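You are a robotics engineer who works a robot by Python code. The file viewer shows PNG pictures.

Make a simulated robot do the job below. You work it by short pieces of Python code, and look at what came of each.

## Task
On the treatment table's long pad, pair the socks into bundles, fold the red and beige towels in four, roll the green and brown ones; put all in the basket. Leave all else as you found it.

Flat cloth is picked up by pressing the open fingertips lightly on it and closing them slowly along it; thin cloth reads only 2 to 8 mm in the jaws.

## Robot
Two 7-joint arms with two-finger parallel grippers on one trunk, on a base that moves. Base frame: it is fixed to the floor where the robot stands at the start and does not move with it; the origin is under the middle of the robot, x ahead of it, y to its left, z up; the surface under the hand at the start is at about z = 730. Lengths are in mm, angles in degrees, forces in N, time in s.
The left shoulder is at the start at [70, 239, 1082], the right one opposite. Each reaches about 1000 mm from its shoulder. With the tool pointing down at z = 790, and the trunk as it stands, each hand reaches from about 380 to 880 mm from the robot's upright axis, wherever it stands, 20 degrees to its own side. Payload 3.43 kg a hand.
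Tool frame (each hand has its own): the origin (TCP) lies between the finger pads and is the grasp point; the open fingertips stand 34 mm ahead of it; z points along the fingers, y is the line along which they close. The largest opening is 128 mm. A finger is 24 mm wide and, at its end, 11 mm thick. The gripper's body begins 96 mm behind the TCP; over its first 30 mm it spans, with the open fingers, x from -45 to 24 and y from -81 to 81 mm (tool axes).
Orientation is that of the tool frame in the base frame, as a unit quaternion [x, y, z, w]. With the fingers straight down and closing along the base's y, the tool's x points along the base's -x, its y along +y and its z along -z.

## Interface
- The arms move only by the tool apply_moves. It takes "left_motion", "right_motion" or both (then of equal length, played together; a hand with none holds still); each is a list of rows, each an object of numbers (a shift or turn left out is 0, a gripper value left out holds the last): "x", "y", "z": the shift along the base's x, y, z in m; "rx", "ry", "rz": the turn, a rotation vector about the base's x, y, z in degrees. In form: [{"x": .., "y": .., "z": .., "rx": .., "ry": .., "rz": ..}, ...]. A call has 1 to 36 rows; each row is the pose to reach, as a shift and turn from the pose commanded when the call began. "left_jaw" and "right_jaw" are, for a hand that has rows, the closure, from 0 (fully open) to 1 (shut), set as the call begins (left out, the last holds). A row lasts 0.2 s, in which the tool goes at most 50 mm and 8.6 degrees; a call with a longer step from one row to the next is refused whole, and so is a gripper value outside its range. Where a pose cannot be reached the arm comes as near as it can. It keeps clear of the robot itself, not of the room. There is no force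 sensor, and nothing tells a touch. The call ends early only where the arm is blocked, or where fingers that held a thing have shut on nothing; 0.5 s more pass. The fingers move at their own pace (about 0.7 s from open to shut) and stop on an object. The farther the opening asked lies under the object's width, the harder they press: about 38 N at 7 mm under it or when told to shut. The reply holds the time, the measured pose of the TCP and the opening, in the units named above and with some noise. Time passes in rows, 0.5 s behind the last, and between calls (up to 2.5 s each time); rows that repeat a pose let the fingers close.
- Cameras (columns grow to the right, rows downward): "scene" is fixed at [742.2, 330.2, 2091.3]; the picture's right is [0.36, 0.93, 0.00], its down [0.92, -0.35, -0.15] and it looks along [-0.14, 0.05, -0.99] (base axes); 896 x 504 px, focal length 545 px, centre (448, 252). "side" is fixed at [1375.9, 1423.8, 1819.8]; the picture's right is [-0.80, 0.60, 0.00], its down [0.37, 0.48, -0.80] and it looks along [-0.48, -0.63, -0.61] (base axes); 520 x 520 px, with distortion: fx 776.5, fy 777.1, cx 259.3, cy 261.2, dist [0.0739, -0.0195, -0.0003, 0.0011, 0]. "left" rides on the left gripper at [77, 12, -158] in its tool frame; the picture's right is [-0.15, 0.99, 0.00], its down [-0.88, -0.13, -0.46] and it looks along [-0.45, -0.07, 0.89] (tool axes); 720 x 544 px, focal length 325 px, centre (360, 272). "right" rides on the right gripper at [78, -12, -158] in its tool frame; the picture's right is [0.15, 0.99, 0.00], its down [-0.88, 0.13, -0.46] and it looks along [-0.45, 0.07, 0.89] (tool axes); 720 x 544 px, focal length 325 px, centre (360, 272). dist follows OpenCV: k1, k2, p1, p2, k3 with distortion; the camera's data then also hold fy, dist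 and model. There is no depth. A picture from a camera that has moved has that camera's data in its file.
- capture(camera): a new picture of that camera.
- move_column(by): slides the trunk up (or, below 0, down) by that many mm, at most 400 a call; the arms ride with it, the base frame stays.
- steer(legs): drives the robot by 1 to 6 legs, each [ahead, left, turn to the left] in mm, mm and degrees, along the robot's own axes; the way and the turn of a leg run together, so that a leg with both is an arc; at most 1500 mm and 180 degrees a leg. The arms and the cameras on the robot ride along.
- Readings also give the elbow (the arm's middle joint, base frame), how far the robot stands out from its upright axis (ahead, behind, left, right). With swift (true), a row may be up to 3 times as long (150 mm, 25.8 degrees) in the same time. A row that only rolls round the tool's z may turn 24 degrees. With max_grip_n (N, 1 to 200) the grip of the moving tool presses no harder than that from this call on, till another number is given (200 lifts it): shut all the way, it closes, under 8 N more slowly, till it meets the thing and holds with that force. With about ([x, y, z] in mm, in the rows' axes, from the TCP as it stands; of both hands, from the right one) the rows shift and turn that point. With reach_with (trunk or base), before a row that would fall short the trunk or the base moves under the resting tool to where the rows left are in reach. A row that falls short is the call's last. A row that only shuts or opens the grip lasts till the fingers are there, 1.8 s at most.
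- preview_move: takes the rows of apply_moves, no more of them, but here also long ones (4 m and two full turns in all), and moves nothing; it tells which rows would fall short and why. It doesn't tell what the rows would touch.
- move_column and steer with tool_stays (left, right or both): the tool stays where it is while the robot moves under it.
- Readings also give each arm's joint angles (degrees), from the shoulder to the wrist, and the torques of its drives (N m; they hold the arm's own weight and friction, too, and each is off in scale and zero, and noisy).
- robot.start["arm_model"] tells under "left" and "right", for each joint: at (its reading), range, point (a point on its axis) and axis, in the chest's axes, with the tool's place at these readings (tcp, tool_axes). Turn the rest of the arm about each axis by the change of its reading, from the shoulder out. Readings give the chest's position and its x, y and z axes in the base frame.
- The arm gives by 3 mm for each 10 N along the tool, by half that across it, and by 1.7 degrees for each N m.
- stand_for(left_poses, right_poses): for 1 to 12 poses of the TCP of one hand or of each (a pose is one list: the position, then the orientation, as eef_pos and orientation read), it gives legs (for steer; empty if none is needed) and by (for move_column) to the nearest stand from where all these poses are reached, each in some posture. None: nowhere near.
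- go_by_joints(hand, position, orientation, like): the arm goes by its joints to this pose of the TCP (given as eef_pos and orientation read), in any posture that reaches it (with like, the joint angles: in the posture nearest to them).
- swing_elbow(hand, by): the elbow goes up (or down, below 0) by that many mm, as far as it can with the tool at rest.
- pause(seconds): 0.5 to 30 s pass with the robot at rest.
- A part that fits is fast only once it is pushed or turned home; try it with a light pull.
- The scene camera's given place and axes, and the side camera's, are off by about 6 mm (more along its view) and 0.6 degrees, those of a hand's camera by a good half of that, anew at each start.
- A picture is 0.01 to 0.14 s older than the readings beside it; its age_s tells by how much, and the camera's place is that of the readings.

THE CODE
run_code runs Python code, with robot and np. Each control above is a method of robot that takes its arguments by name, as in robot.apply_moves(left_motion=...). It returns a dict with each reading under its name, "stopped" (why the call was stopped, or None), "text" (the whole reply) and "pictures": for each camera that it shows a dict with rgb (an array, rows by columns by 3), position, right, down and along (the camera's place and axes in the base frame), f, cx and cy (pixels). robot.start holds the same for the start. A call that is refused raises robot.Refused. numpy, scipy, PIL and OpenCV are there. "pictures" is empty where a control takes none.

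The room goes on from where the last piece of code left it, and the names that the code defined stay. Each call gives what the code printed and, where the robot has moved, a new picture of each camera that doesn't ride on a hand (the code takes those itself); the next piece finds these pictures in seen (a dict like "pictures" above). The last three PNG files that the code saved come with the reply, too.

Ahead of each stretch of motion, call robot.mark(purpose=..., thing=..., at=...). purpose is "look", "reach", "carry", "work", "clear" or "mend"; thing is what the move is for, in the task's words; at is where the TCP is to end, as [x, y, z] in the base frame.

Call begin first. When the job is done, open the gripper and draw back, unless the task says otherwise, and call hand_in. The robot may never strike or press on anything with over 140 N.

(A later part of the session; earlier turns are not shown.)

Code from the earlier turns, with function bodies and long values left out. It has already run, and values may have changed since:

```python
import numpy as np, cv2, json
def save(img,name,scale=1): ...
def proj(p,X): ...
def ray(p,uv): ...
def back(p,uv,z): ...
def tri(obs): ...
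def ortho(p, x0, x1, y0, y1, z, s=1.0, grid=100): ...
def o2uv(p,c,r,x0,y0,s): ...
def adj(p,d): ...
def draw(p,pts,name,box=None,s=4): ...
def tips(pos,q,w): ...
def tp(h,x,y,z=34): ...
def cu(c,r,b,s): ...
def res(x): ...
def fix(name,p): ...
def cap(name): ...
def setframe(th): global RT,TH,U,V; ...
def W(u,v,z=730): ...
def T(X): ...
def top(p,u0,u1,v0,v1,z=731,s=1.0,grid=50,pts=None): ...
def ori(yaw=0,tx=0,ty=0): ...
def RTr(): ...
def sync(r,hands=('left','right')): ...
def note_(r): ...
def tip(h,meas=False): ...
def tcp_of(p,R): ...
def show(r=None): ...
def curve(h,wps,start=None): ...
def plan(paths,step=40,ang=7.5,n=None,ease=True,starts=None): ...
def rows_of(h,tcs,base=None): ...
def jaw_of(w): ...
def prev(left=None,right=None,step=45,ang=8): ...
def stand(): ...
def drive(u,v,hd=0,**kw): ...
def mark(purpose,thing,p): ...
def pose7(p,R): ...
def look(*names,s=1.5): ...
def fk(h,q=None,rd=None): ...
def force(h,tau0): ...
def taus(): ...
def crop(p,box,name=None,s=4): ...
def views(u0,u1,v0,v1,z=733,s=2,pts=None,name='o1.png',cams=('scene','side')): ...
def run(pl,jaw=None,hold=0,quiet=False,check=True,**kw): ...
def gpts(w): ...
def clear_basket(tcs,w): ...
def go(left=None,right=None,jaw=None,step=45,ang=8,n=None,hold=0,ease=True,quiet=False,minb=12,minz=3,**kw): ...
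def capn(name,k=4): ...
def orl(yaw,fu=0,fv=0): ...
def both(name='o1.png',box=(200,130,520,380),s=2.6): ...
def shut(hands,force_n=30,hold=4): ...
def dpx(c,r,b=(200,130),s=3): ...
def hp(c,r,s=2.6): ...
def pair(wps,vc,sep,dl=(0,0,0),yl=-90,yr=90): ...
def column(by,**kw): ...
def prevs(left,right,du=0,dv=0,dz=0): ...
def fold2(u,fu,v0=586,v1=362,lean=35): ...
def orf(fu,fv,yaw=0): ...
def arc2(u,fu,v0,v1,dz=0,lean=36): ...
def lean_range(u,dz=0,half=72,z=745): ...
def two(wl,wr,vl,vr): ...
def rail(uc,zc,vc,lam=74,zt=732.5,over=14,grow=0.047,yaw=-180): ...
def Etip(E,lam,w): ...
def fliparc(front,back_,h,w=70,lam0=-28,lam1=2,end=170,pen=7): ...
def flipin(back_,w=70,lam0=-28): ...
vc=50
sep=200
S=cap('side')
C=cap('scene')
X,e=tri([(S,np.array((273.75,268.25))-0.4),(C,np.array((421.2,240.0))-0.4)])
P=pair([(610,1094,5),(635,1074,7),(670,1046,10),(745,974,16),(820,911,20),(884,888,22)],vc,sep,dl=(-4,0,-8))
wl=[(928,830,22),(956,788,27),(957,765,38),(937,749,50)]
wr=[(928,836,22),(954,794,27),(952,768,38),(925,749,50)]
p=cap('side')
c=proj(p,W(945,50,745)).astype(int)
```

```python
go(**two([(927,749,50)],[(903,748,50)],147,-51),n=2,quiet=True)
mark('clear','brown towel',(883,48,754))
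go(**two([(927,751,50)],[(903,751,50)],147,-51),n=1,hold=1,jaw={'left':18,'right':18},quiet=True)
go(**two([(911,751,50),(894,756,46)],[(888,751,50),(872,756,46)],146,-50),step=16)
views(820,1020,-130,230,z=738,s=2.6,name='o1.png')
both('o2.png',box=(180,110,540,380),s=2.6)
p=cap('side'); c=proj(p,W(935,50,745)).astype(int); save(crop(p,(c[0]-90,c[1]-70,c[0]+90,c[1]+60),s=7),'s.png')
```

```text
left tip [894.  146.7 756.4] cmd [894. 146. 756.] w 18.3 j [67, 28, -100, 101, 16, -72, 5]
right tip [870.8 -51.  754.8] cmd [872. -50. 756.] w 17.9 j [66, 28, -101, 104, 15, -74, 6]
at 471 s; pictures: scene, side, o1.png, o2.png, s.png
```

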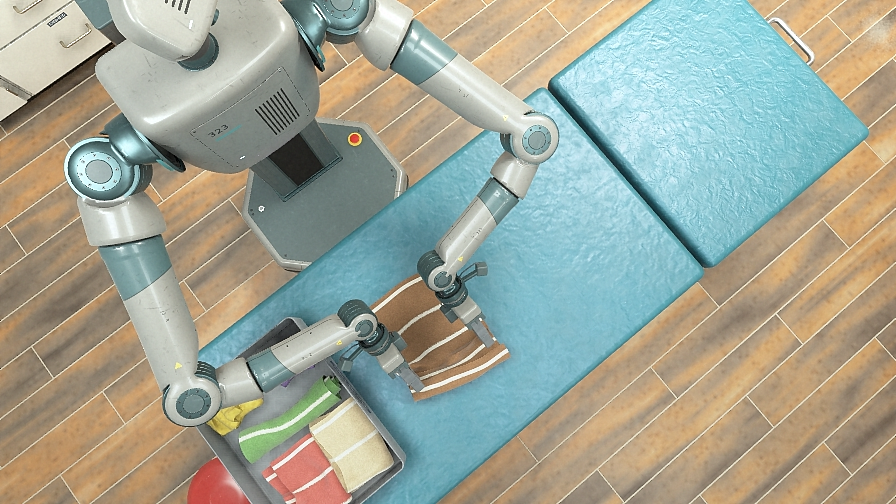

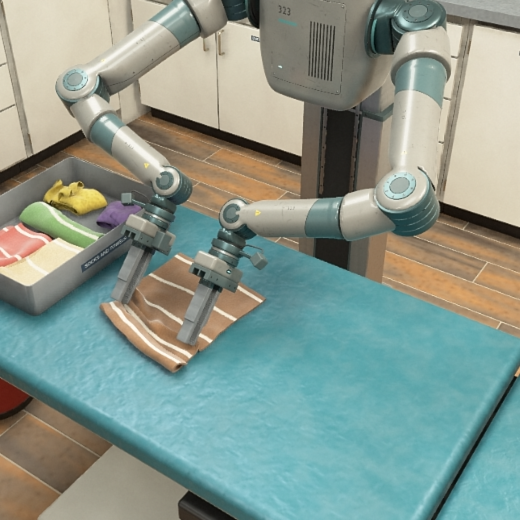

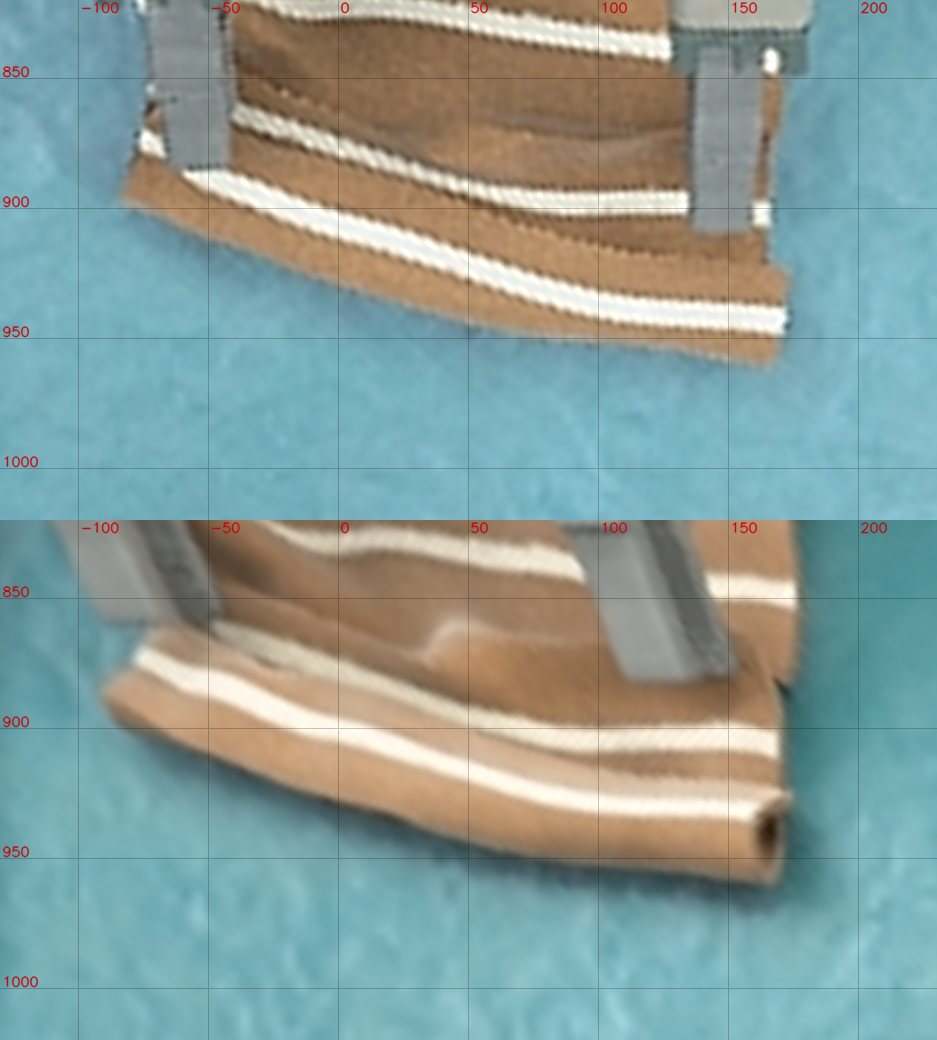

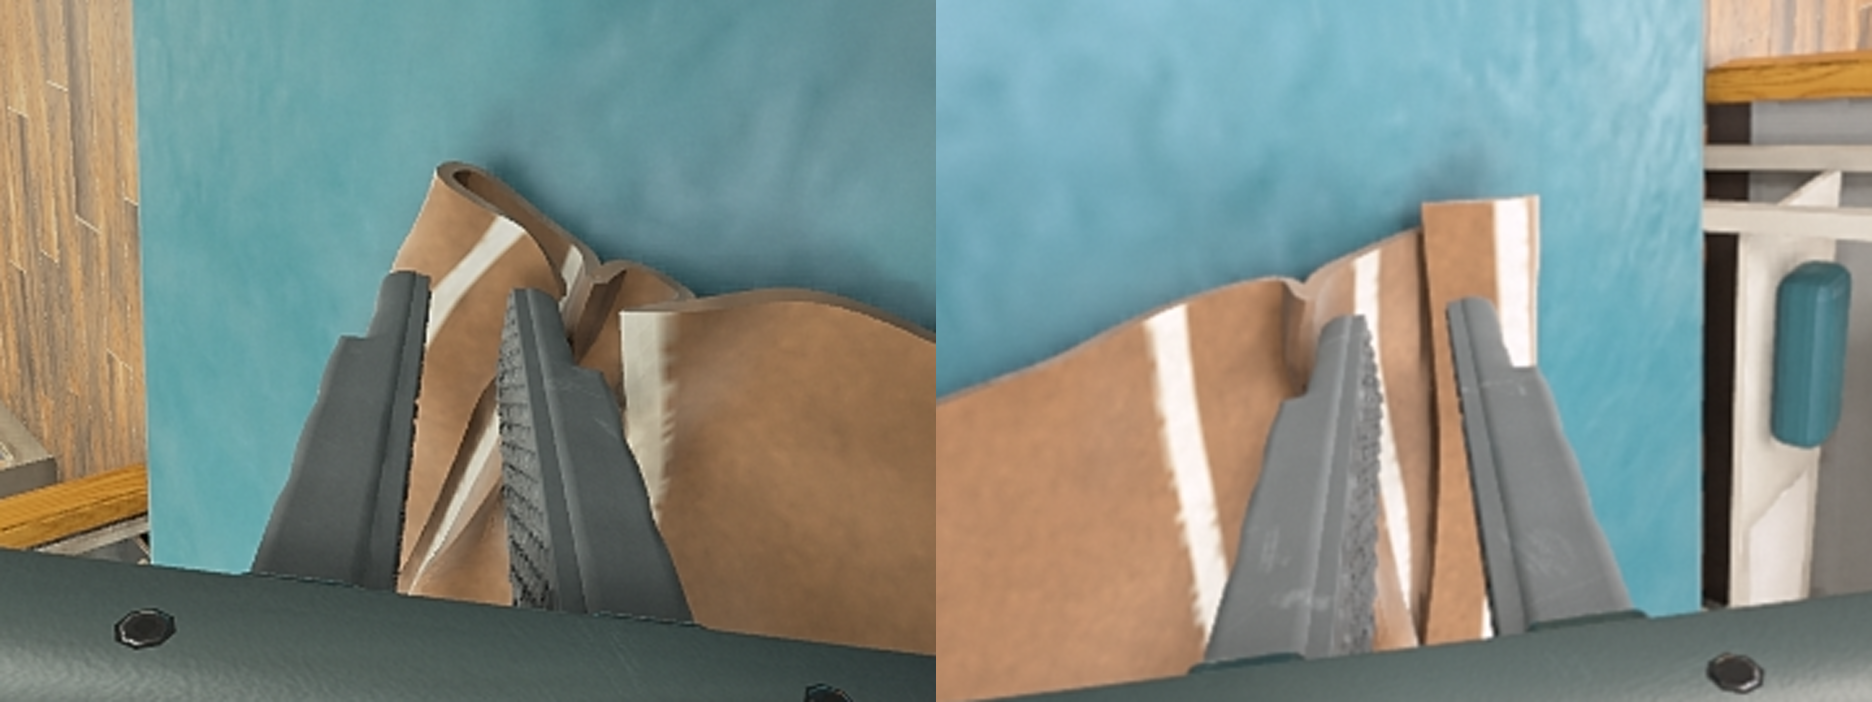

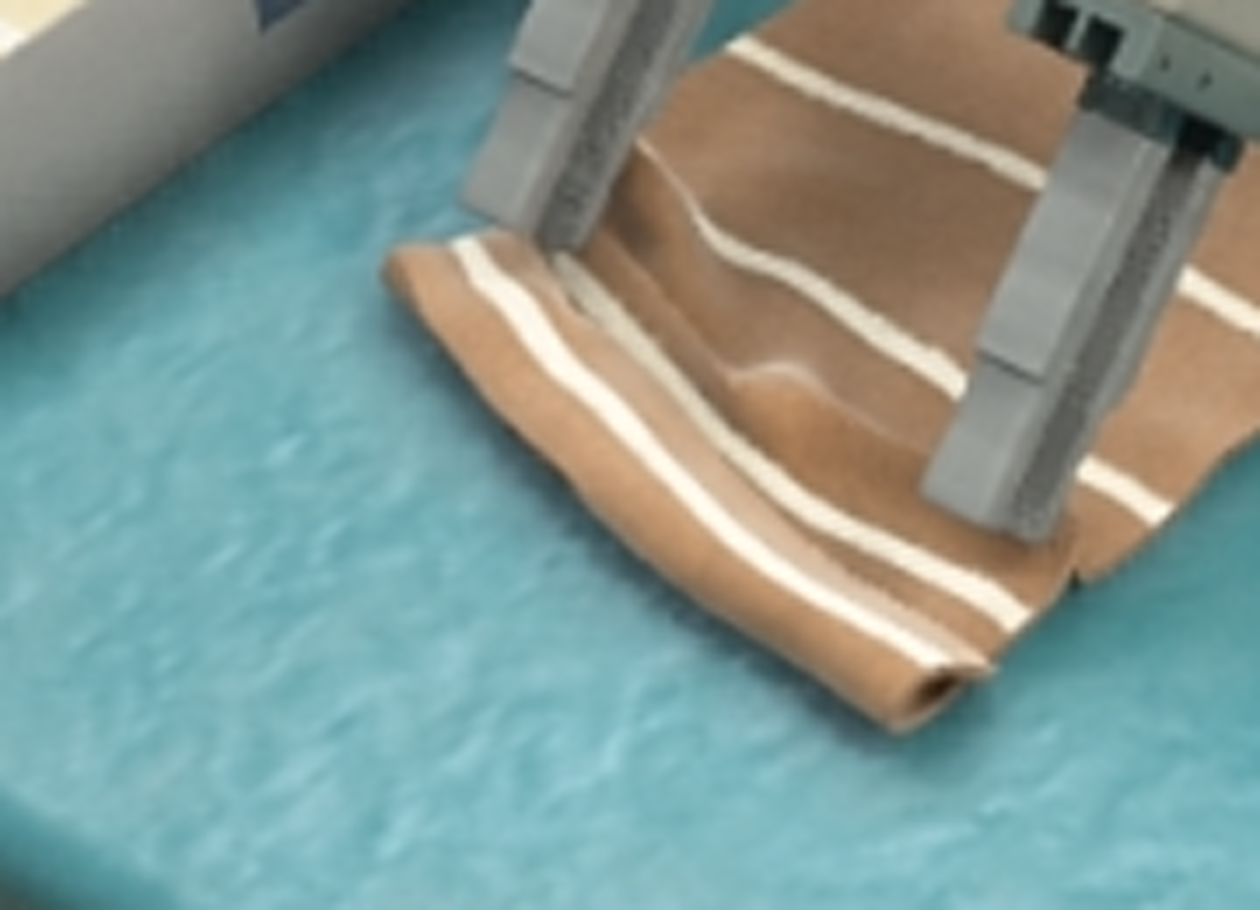

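```python
Lw=[((893,143,772),orl(-90,40)),((922,126,782),orl(-93,14)),((942,118,760),orl(-95,-3))]
Rw=[((868,-48,770),orl(88,40)),((893,-30,782),orl(78,14)),((911,-21,760),orl(70,-3))]
prev(left=Lw+[((944,118,732),orl(-95,-3))],right=Rw+[((913,-21,732),orl(70,-3))],step=30)
mark('reach','brown towel',(928,48,732))
go(left=Lw[:1],right=Rw[:1],n=1,quiet=True)
go(left=Lw[1:],right=Rw[1:],jaw={'left':31,'right':31},step=30)
pp={h:cap(h) for h in('left','right')}
save(np.hstack([top(pp['right'],800,980,-110,70,739,5,25,pts=[(913,-21)]),top(pp['left'],820,1000,30,210,739,5,25,pts=[(944,118)])]),'o1.png')
both('o2.png',box=(160,60,560,380),s=2.3)
p=cap('side'); c=proj(p,W(900,50,745)).astype(int); save(crop(p,(c[0]-100,c[1]-90,c[0]+110,c[1]+70),s=6),'s.png')
```

```text
9 rows; every row is in reach
left tip [942.7 118.8 760. ] cmd [942. 118. 760.] w 31.2 j [76, 4, -90, 37, 83, -80, -60]
right tip [911.1 -22.2 759.7] cmd [911. -21. 760.] w 30.8 j [73, 8, -85, 50, 77, -84, -28]
at 474 s; pictures: scene, side, o1.png, o2.png, s.png
```

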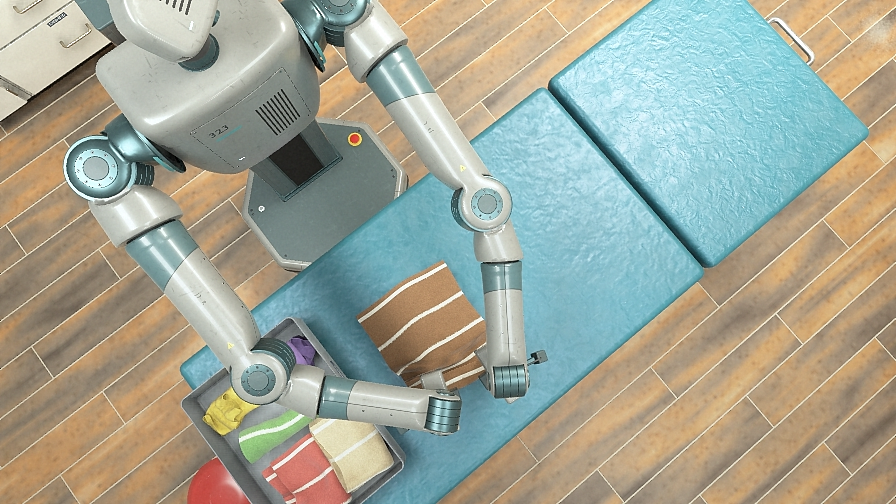

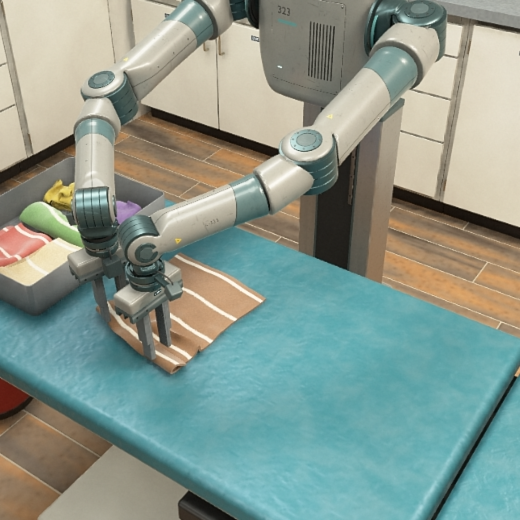

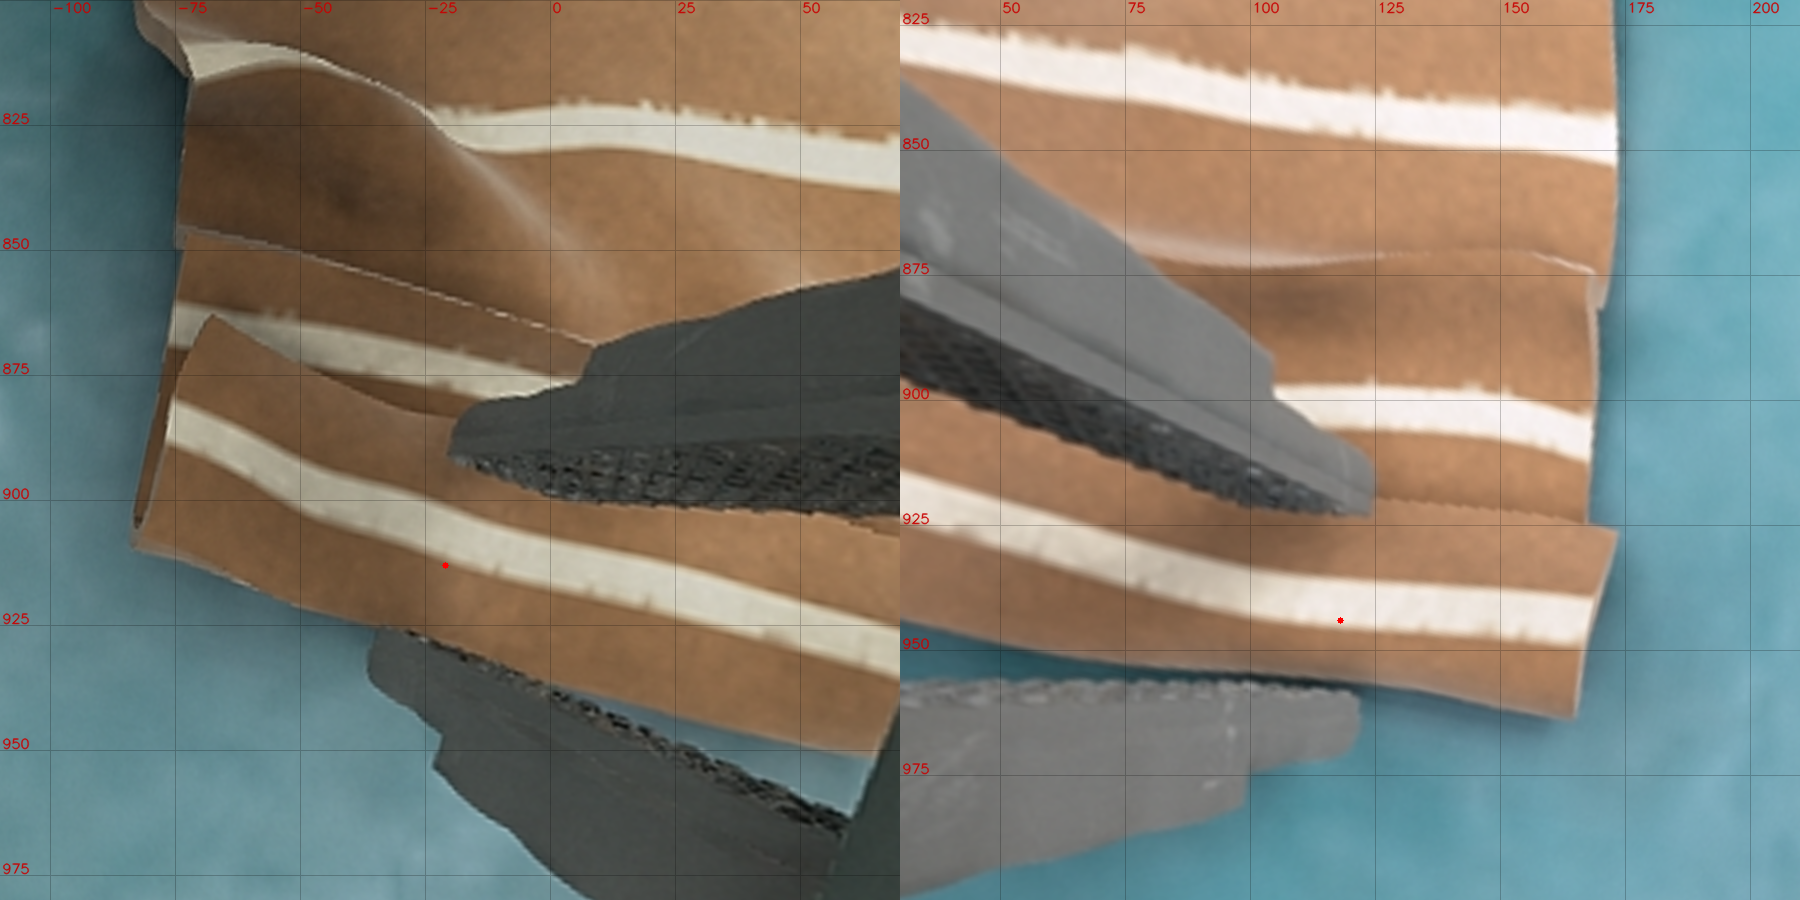

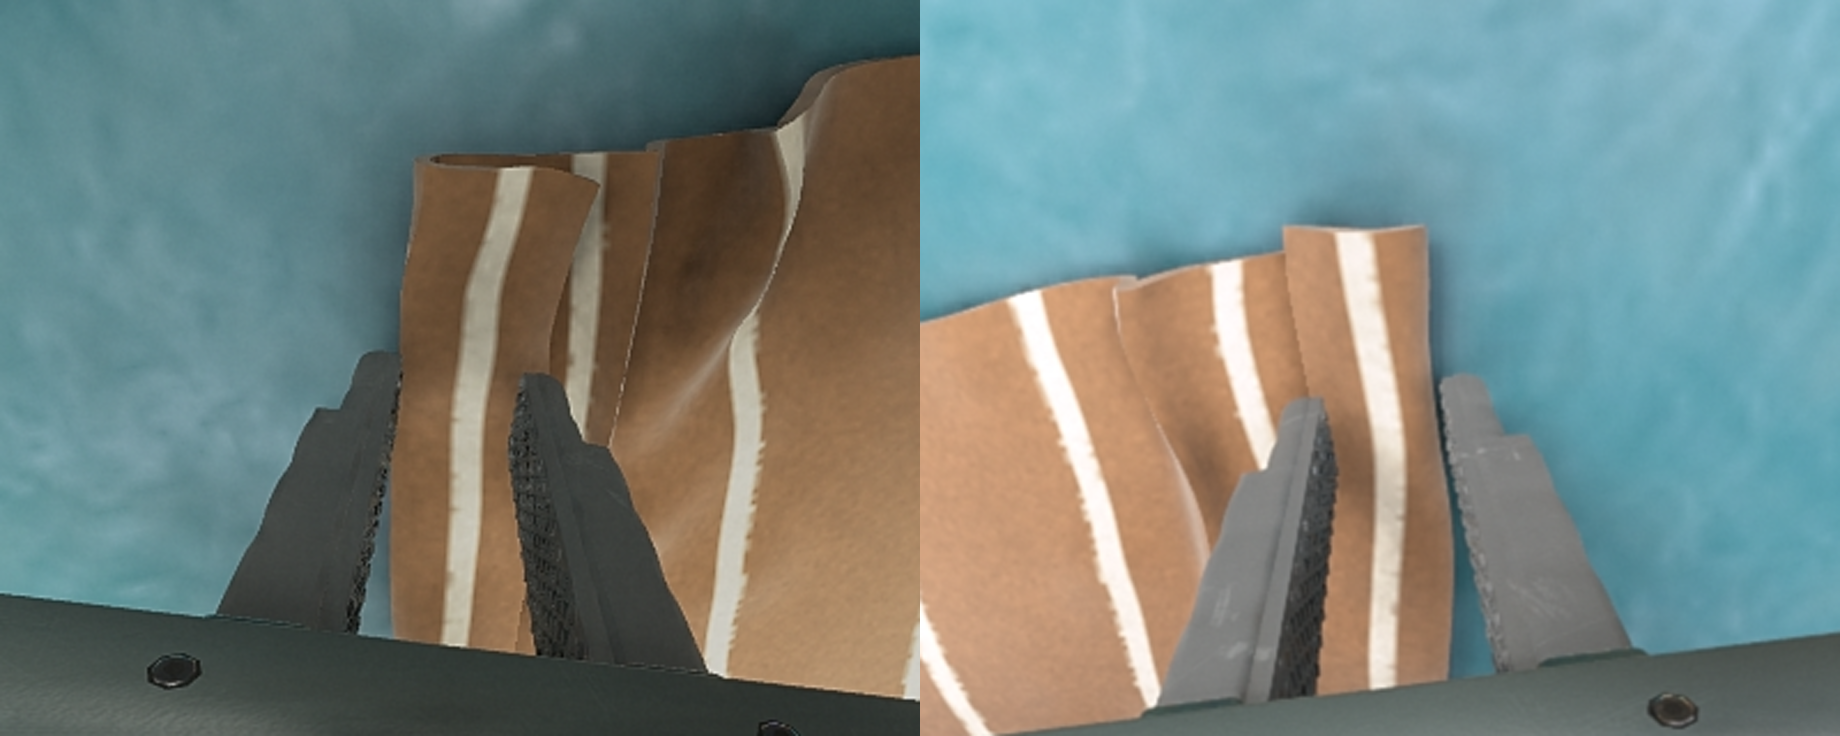

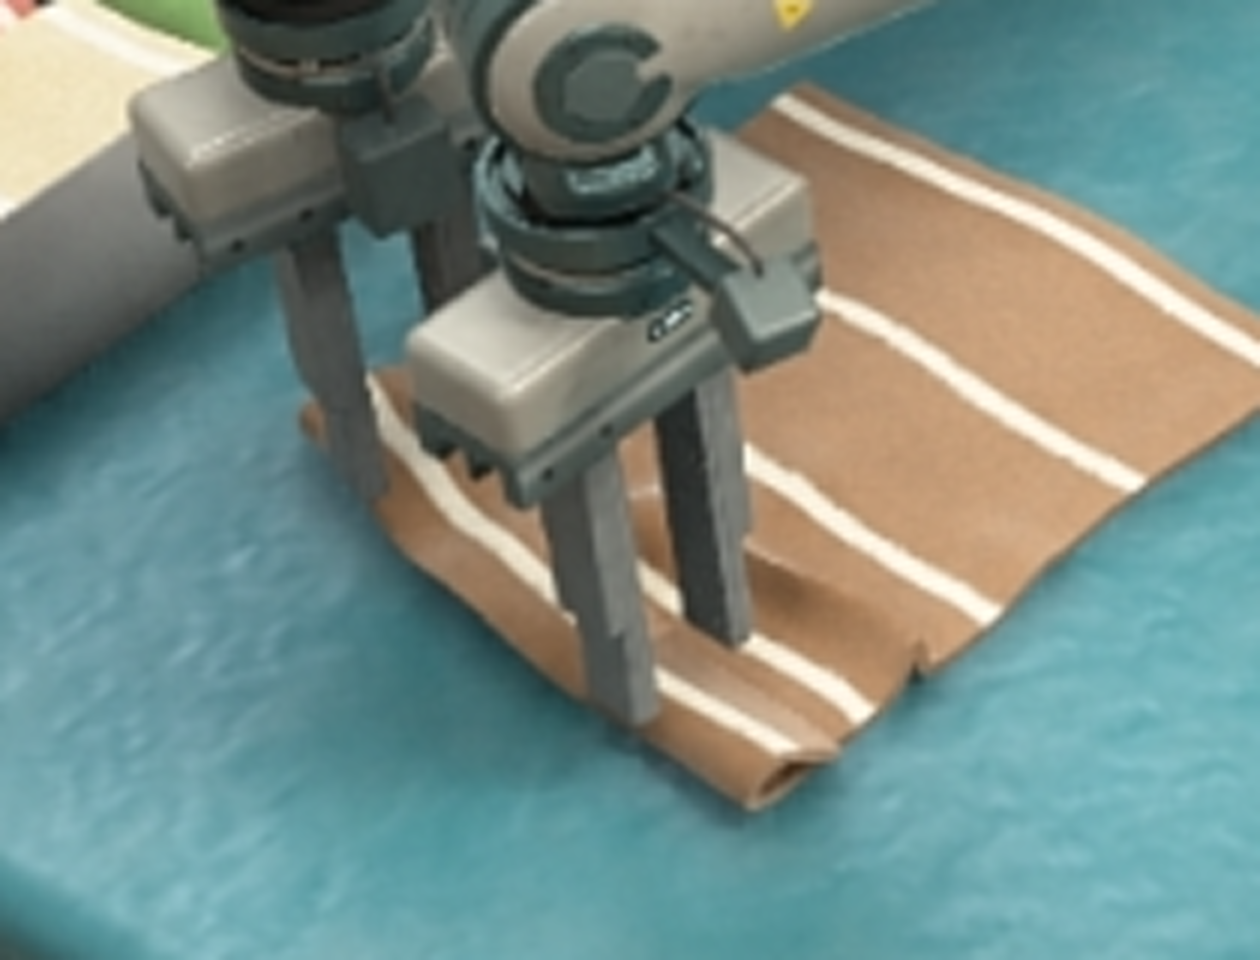

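```python
go(left=[((946.5,118,732.5),orl(-96,-3))],right=[((919,-24,732.3),orl(73,-3))],jaw={'left':32,'right':35},step=14)
both('o2.png',box=(200,110,520,380),s=2.6)
```

```text
left tip [947.1 118.2 734.3] cmd [946.5 118.  732.5] w 31.6 j [74, -1, -89, 26, 83, -79, -68]
right tip [917.8 -24.4 734.4] cmd [919.  -24.  732.3] w 35.1 j [72, 5, -85, 43, 77, -82, -36]
at 476 s; pictures: scene, side, o2.png
```

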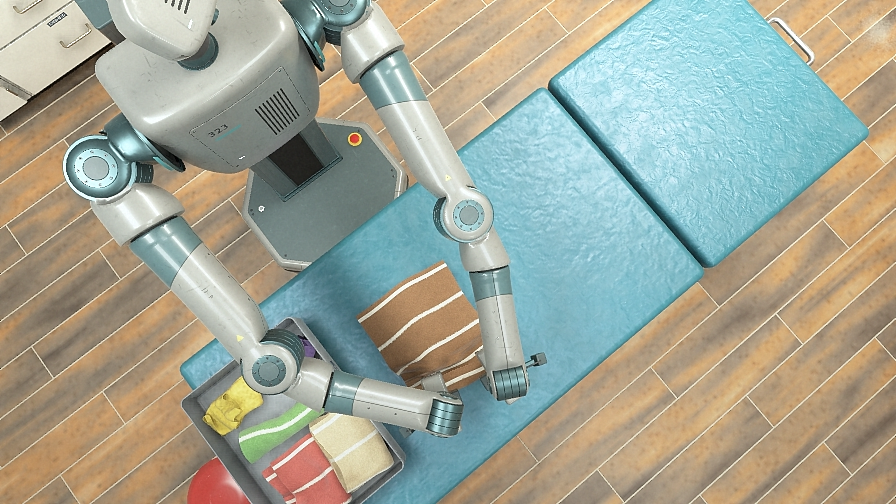

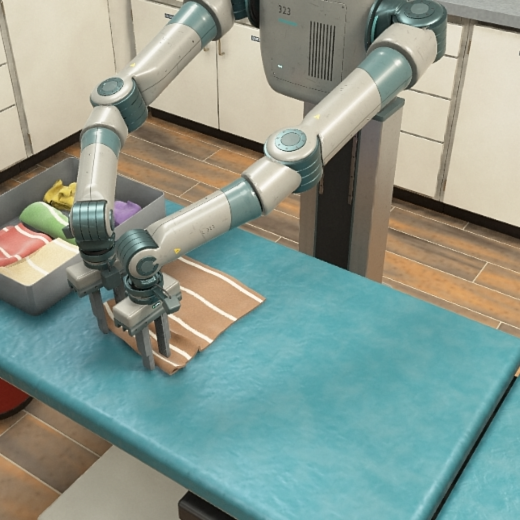

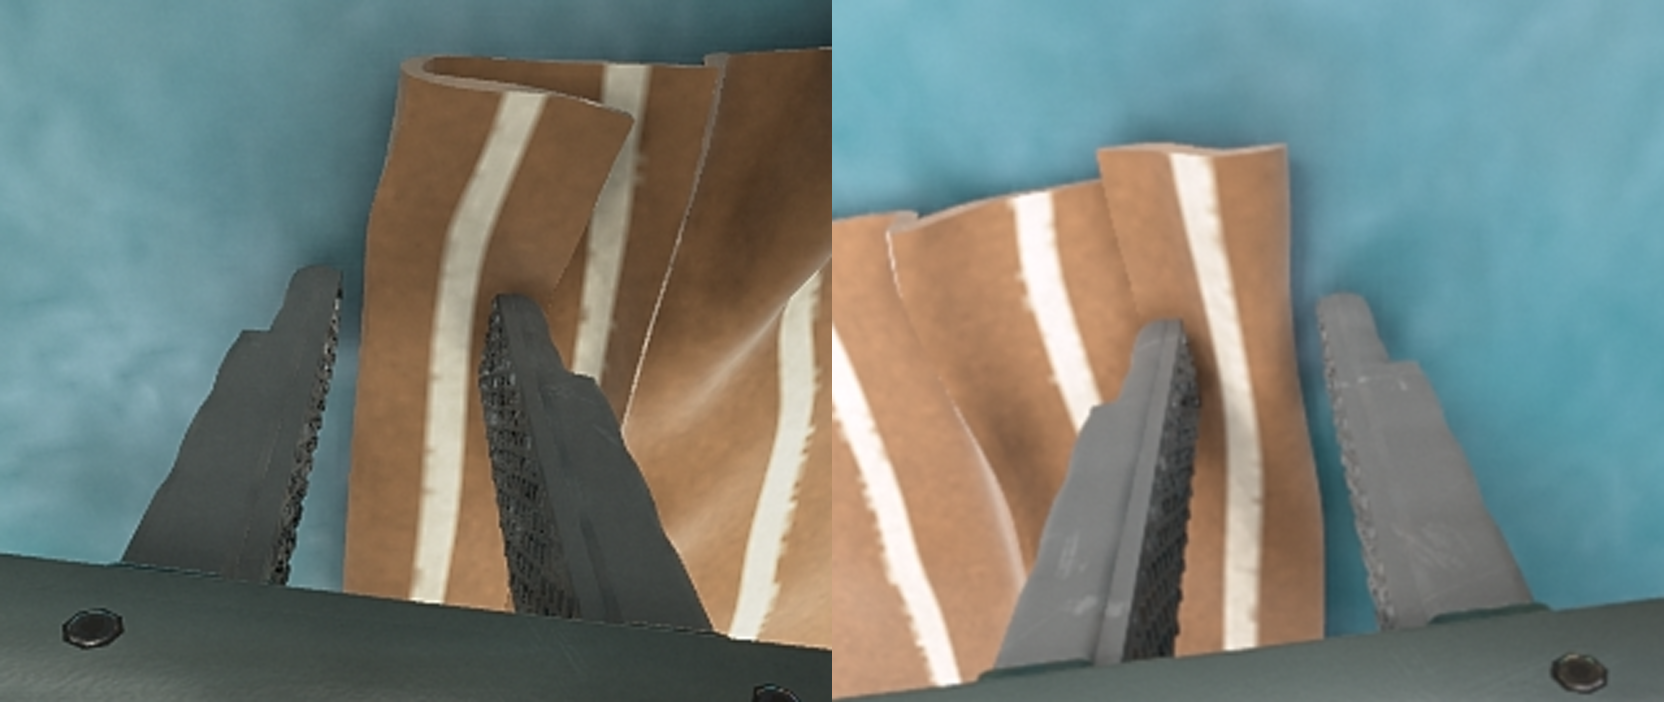

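```python
mark('work','brown towel',(932,47,732))
shut(['left','right'],force_n=20)
both('o2.png',box=(200,110,520,380),s=2.6)
pp={h:cap(h) for h in('left','right')}
save(np.hstack([top(pp['right'],790,970,-110,70,736,5,25),top(pp['left'],820,1000,30,210,736,5,25)]),'o1.png')
p=cap('side'); c=proj(p,W(900,50,745)).astype(int); save(crop(p,(c[0]-100,c[1]-90,c[0]+110,c[1]+70),s=6),'s.png')
```

```text
left tip [947.9 116.1 736.5] cmd [946.5 118.  732.5] w 6.6 j [74, -1, -89, 27, 83, -78, -67]
right tip [918.6 -24.6 735.6] cmd [919.  -24.  732.3] w 5.1 j [72, 5, -85, 43, 77, -81, -35]
at 478 s; pictures: scene, side, o2.png, o1.png, s.png
```

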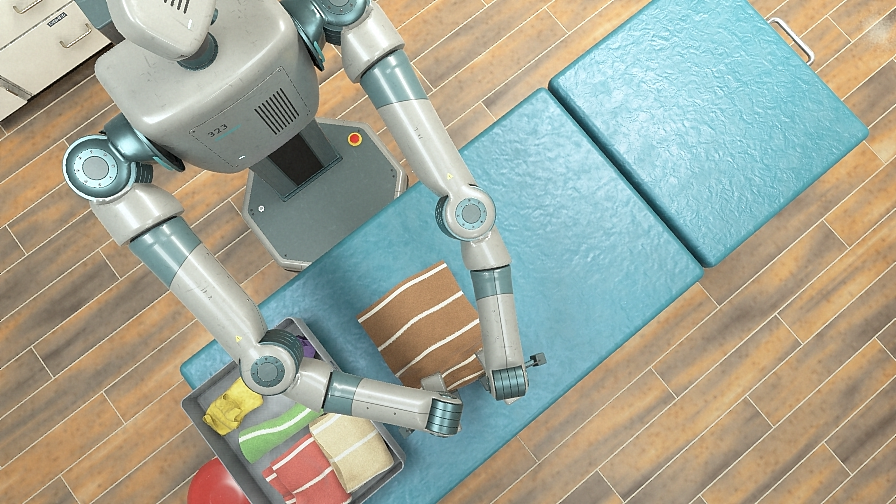

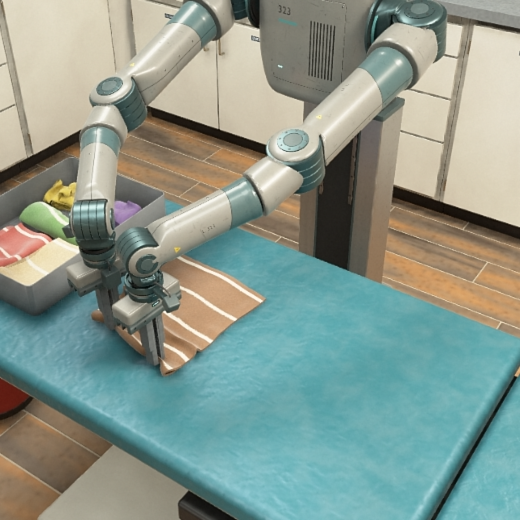

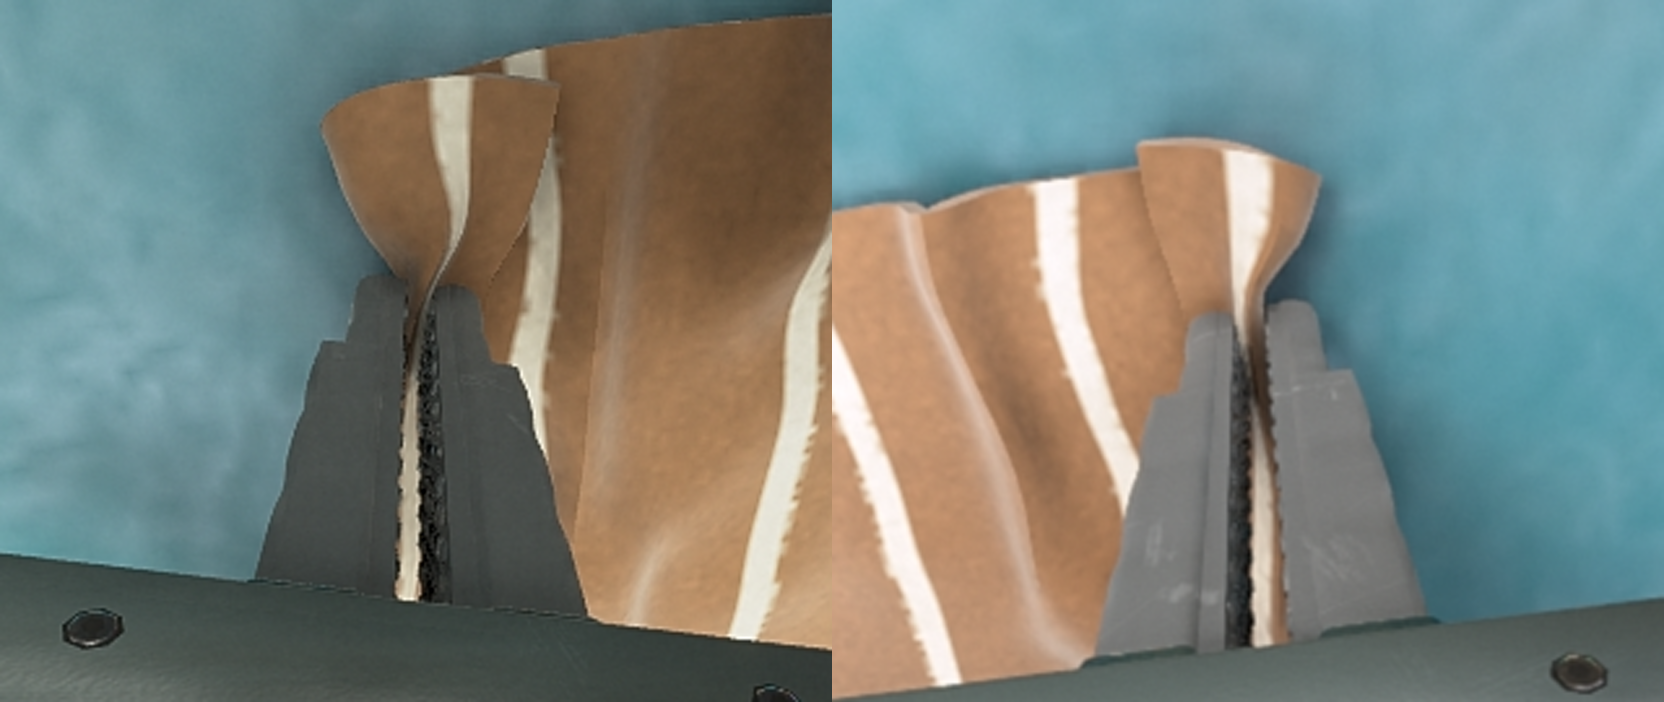

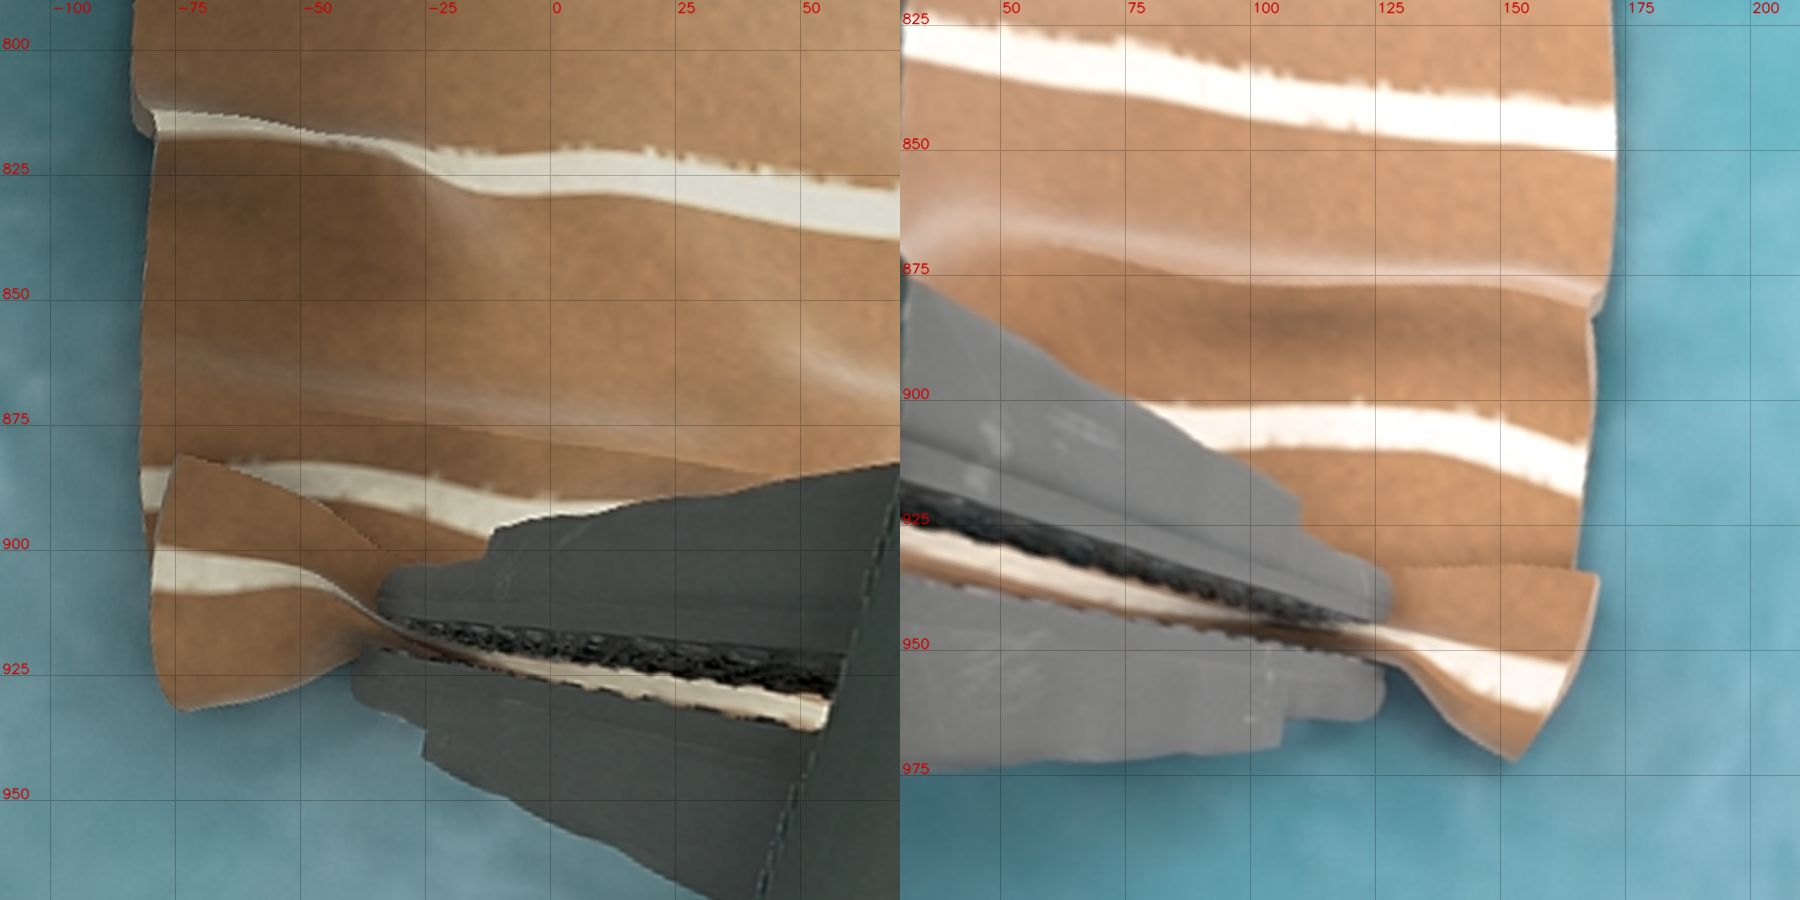

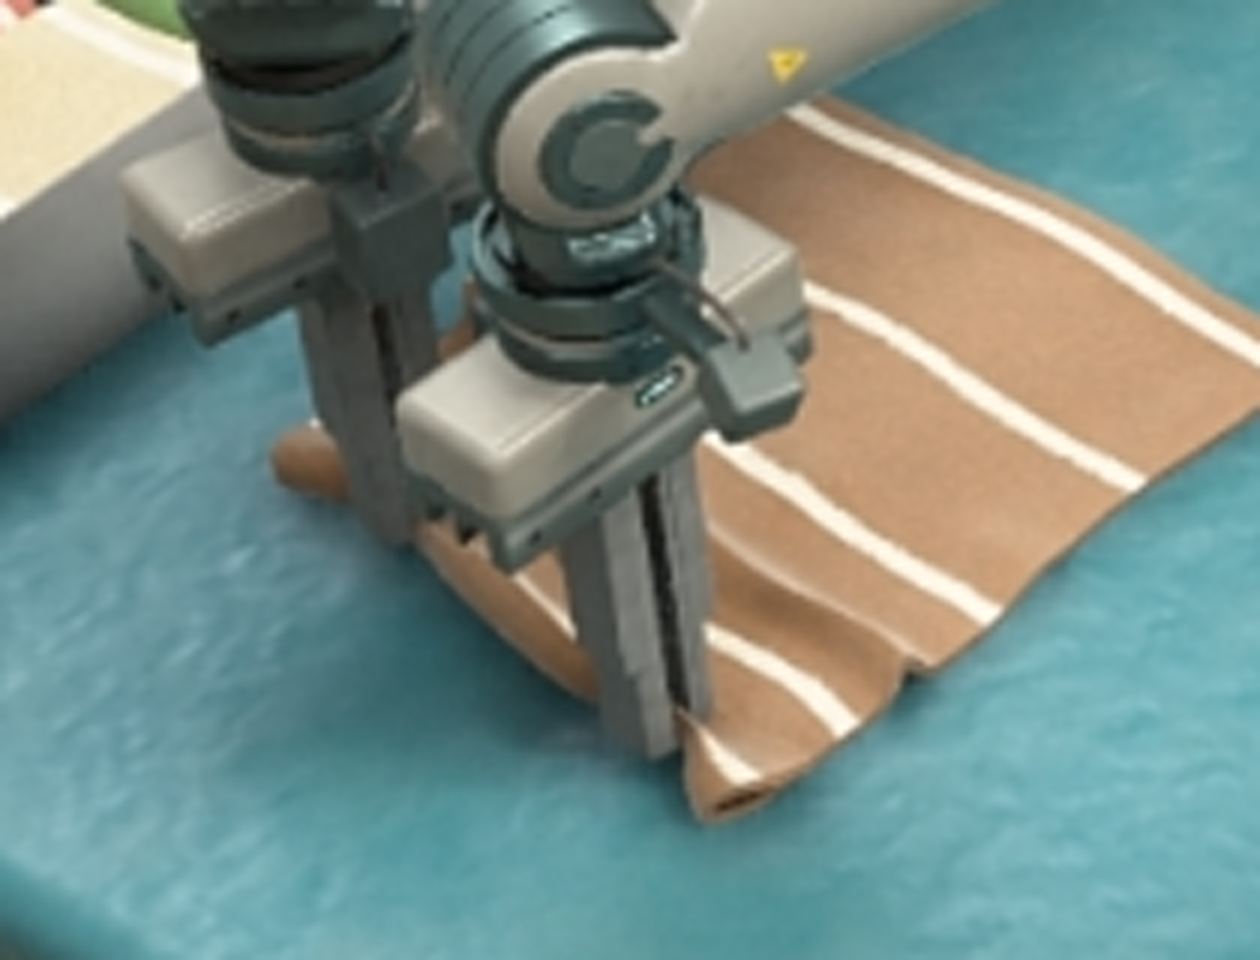

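```python
Lw=[((950,118,748),orl(-94,2)),((964,119,763),orl(-91,14)),((956,119,773),orl(-90,28))]
Rw=[((930,-24,748),orl(79,2)),((950,-23,763),orl(87,14)),((947,-23,775),orl(90,28))]
mark('work','brown towel',(920,48,756))
go(left=Lw,right=Rw,step=22,ang=8)
both('o2.png',box=(160,60,560,380),s=2.3)
views(600,1020,-130,230,z=733,s=2.3,name='o1.png')
p=cap('side'); c=proj(p,W(930,50,745)).astype(int); save(crop(p,(c[0]-90,c[1]-90,c[0]+110,c[1]+60),s=6),'s.png')
```

```text
left tip [956.2 119.2 772.1] cmd [956. 119. 773.] w 5.1 j [77, 19, -100, 79, 52, -63, -16]
right tip [946.1 -24.  774.6] cmd [947. -23. 775.] w 4.7 j [74, 19, -95, 81, 49, -67, -18]
at 481 s; pictures: scene, side, o2.png, o1.png, s.png
```

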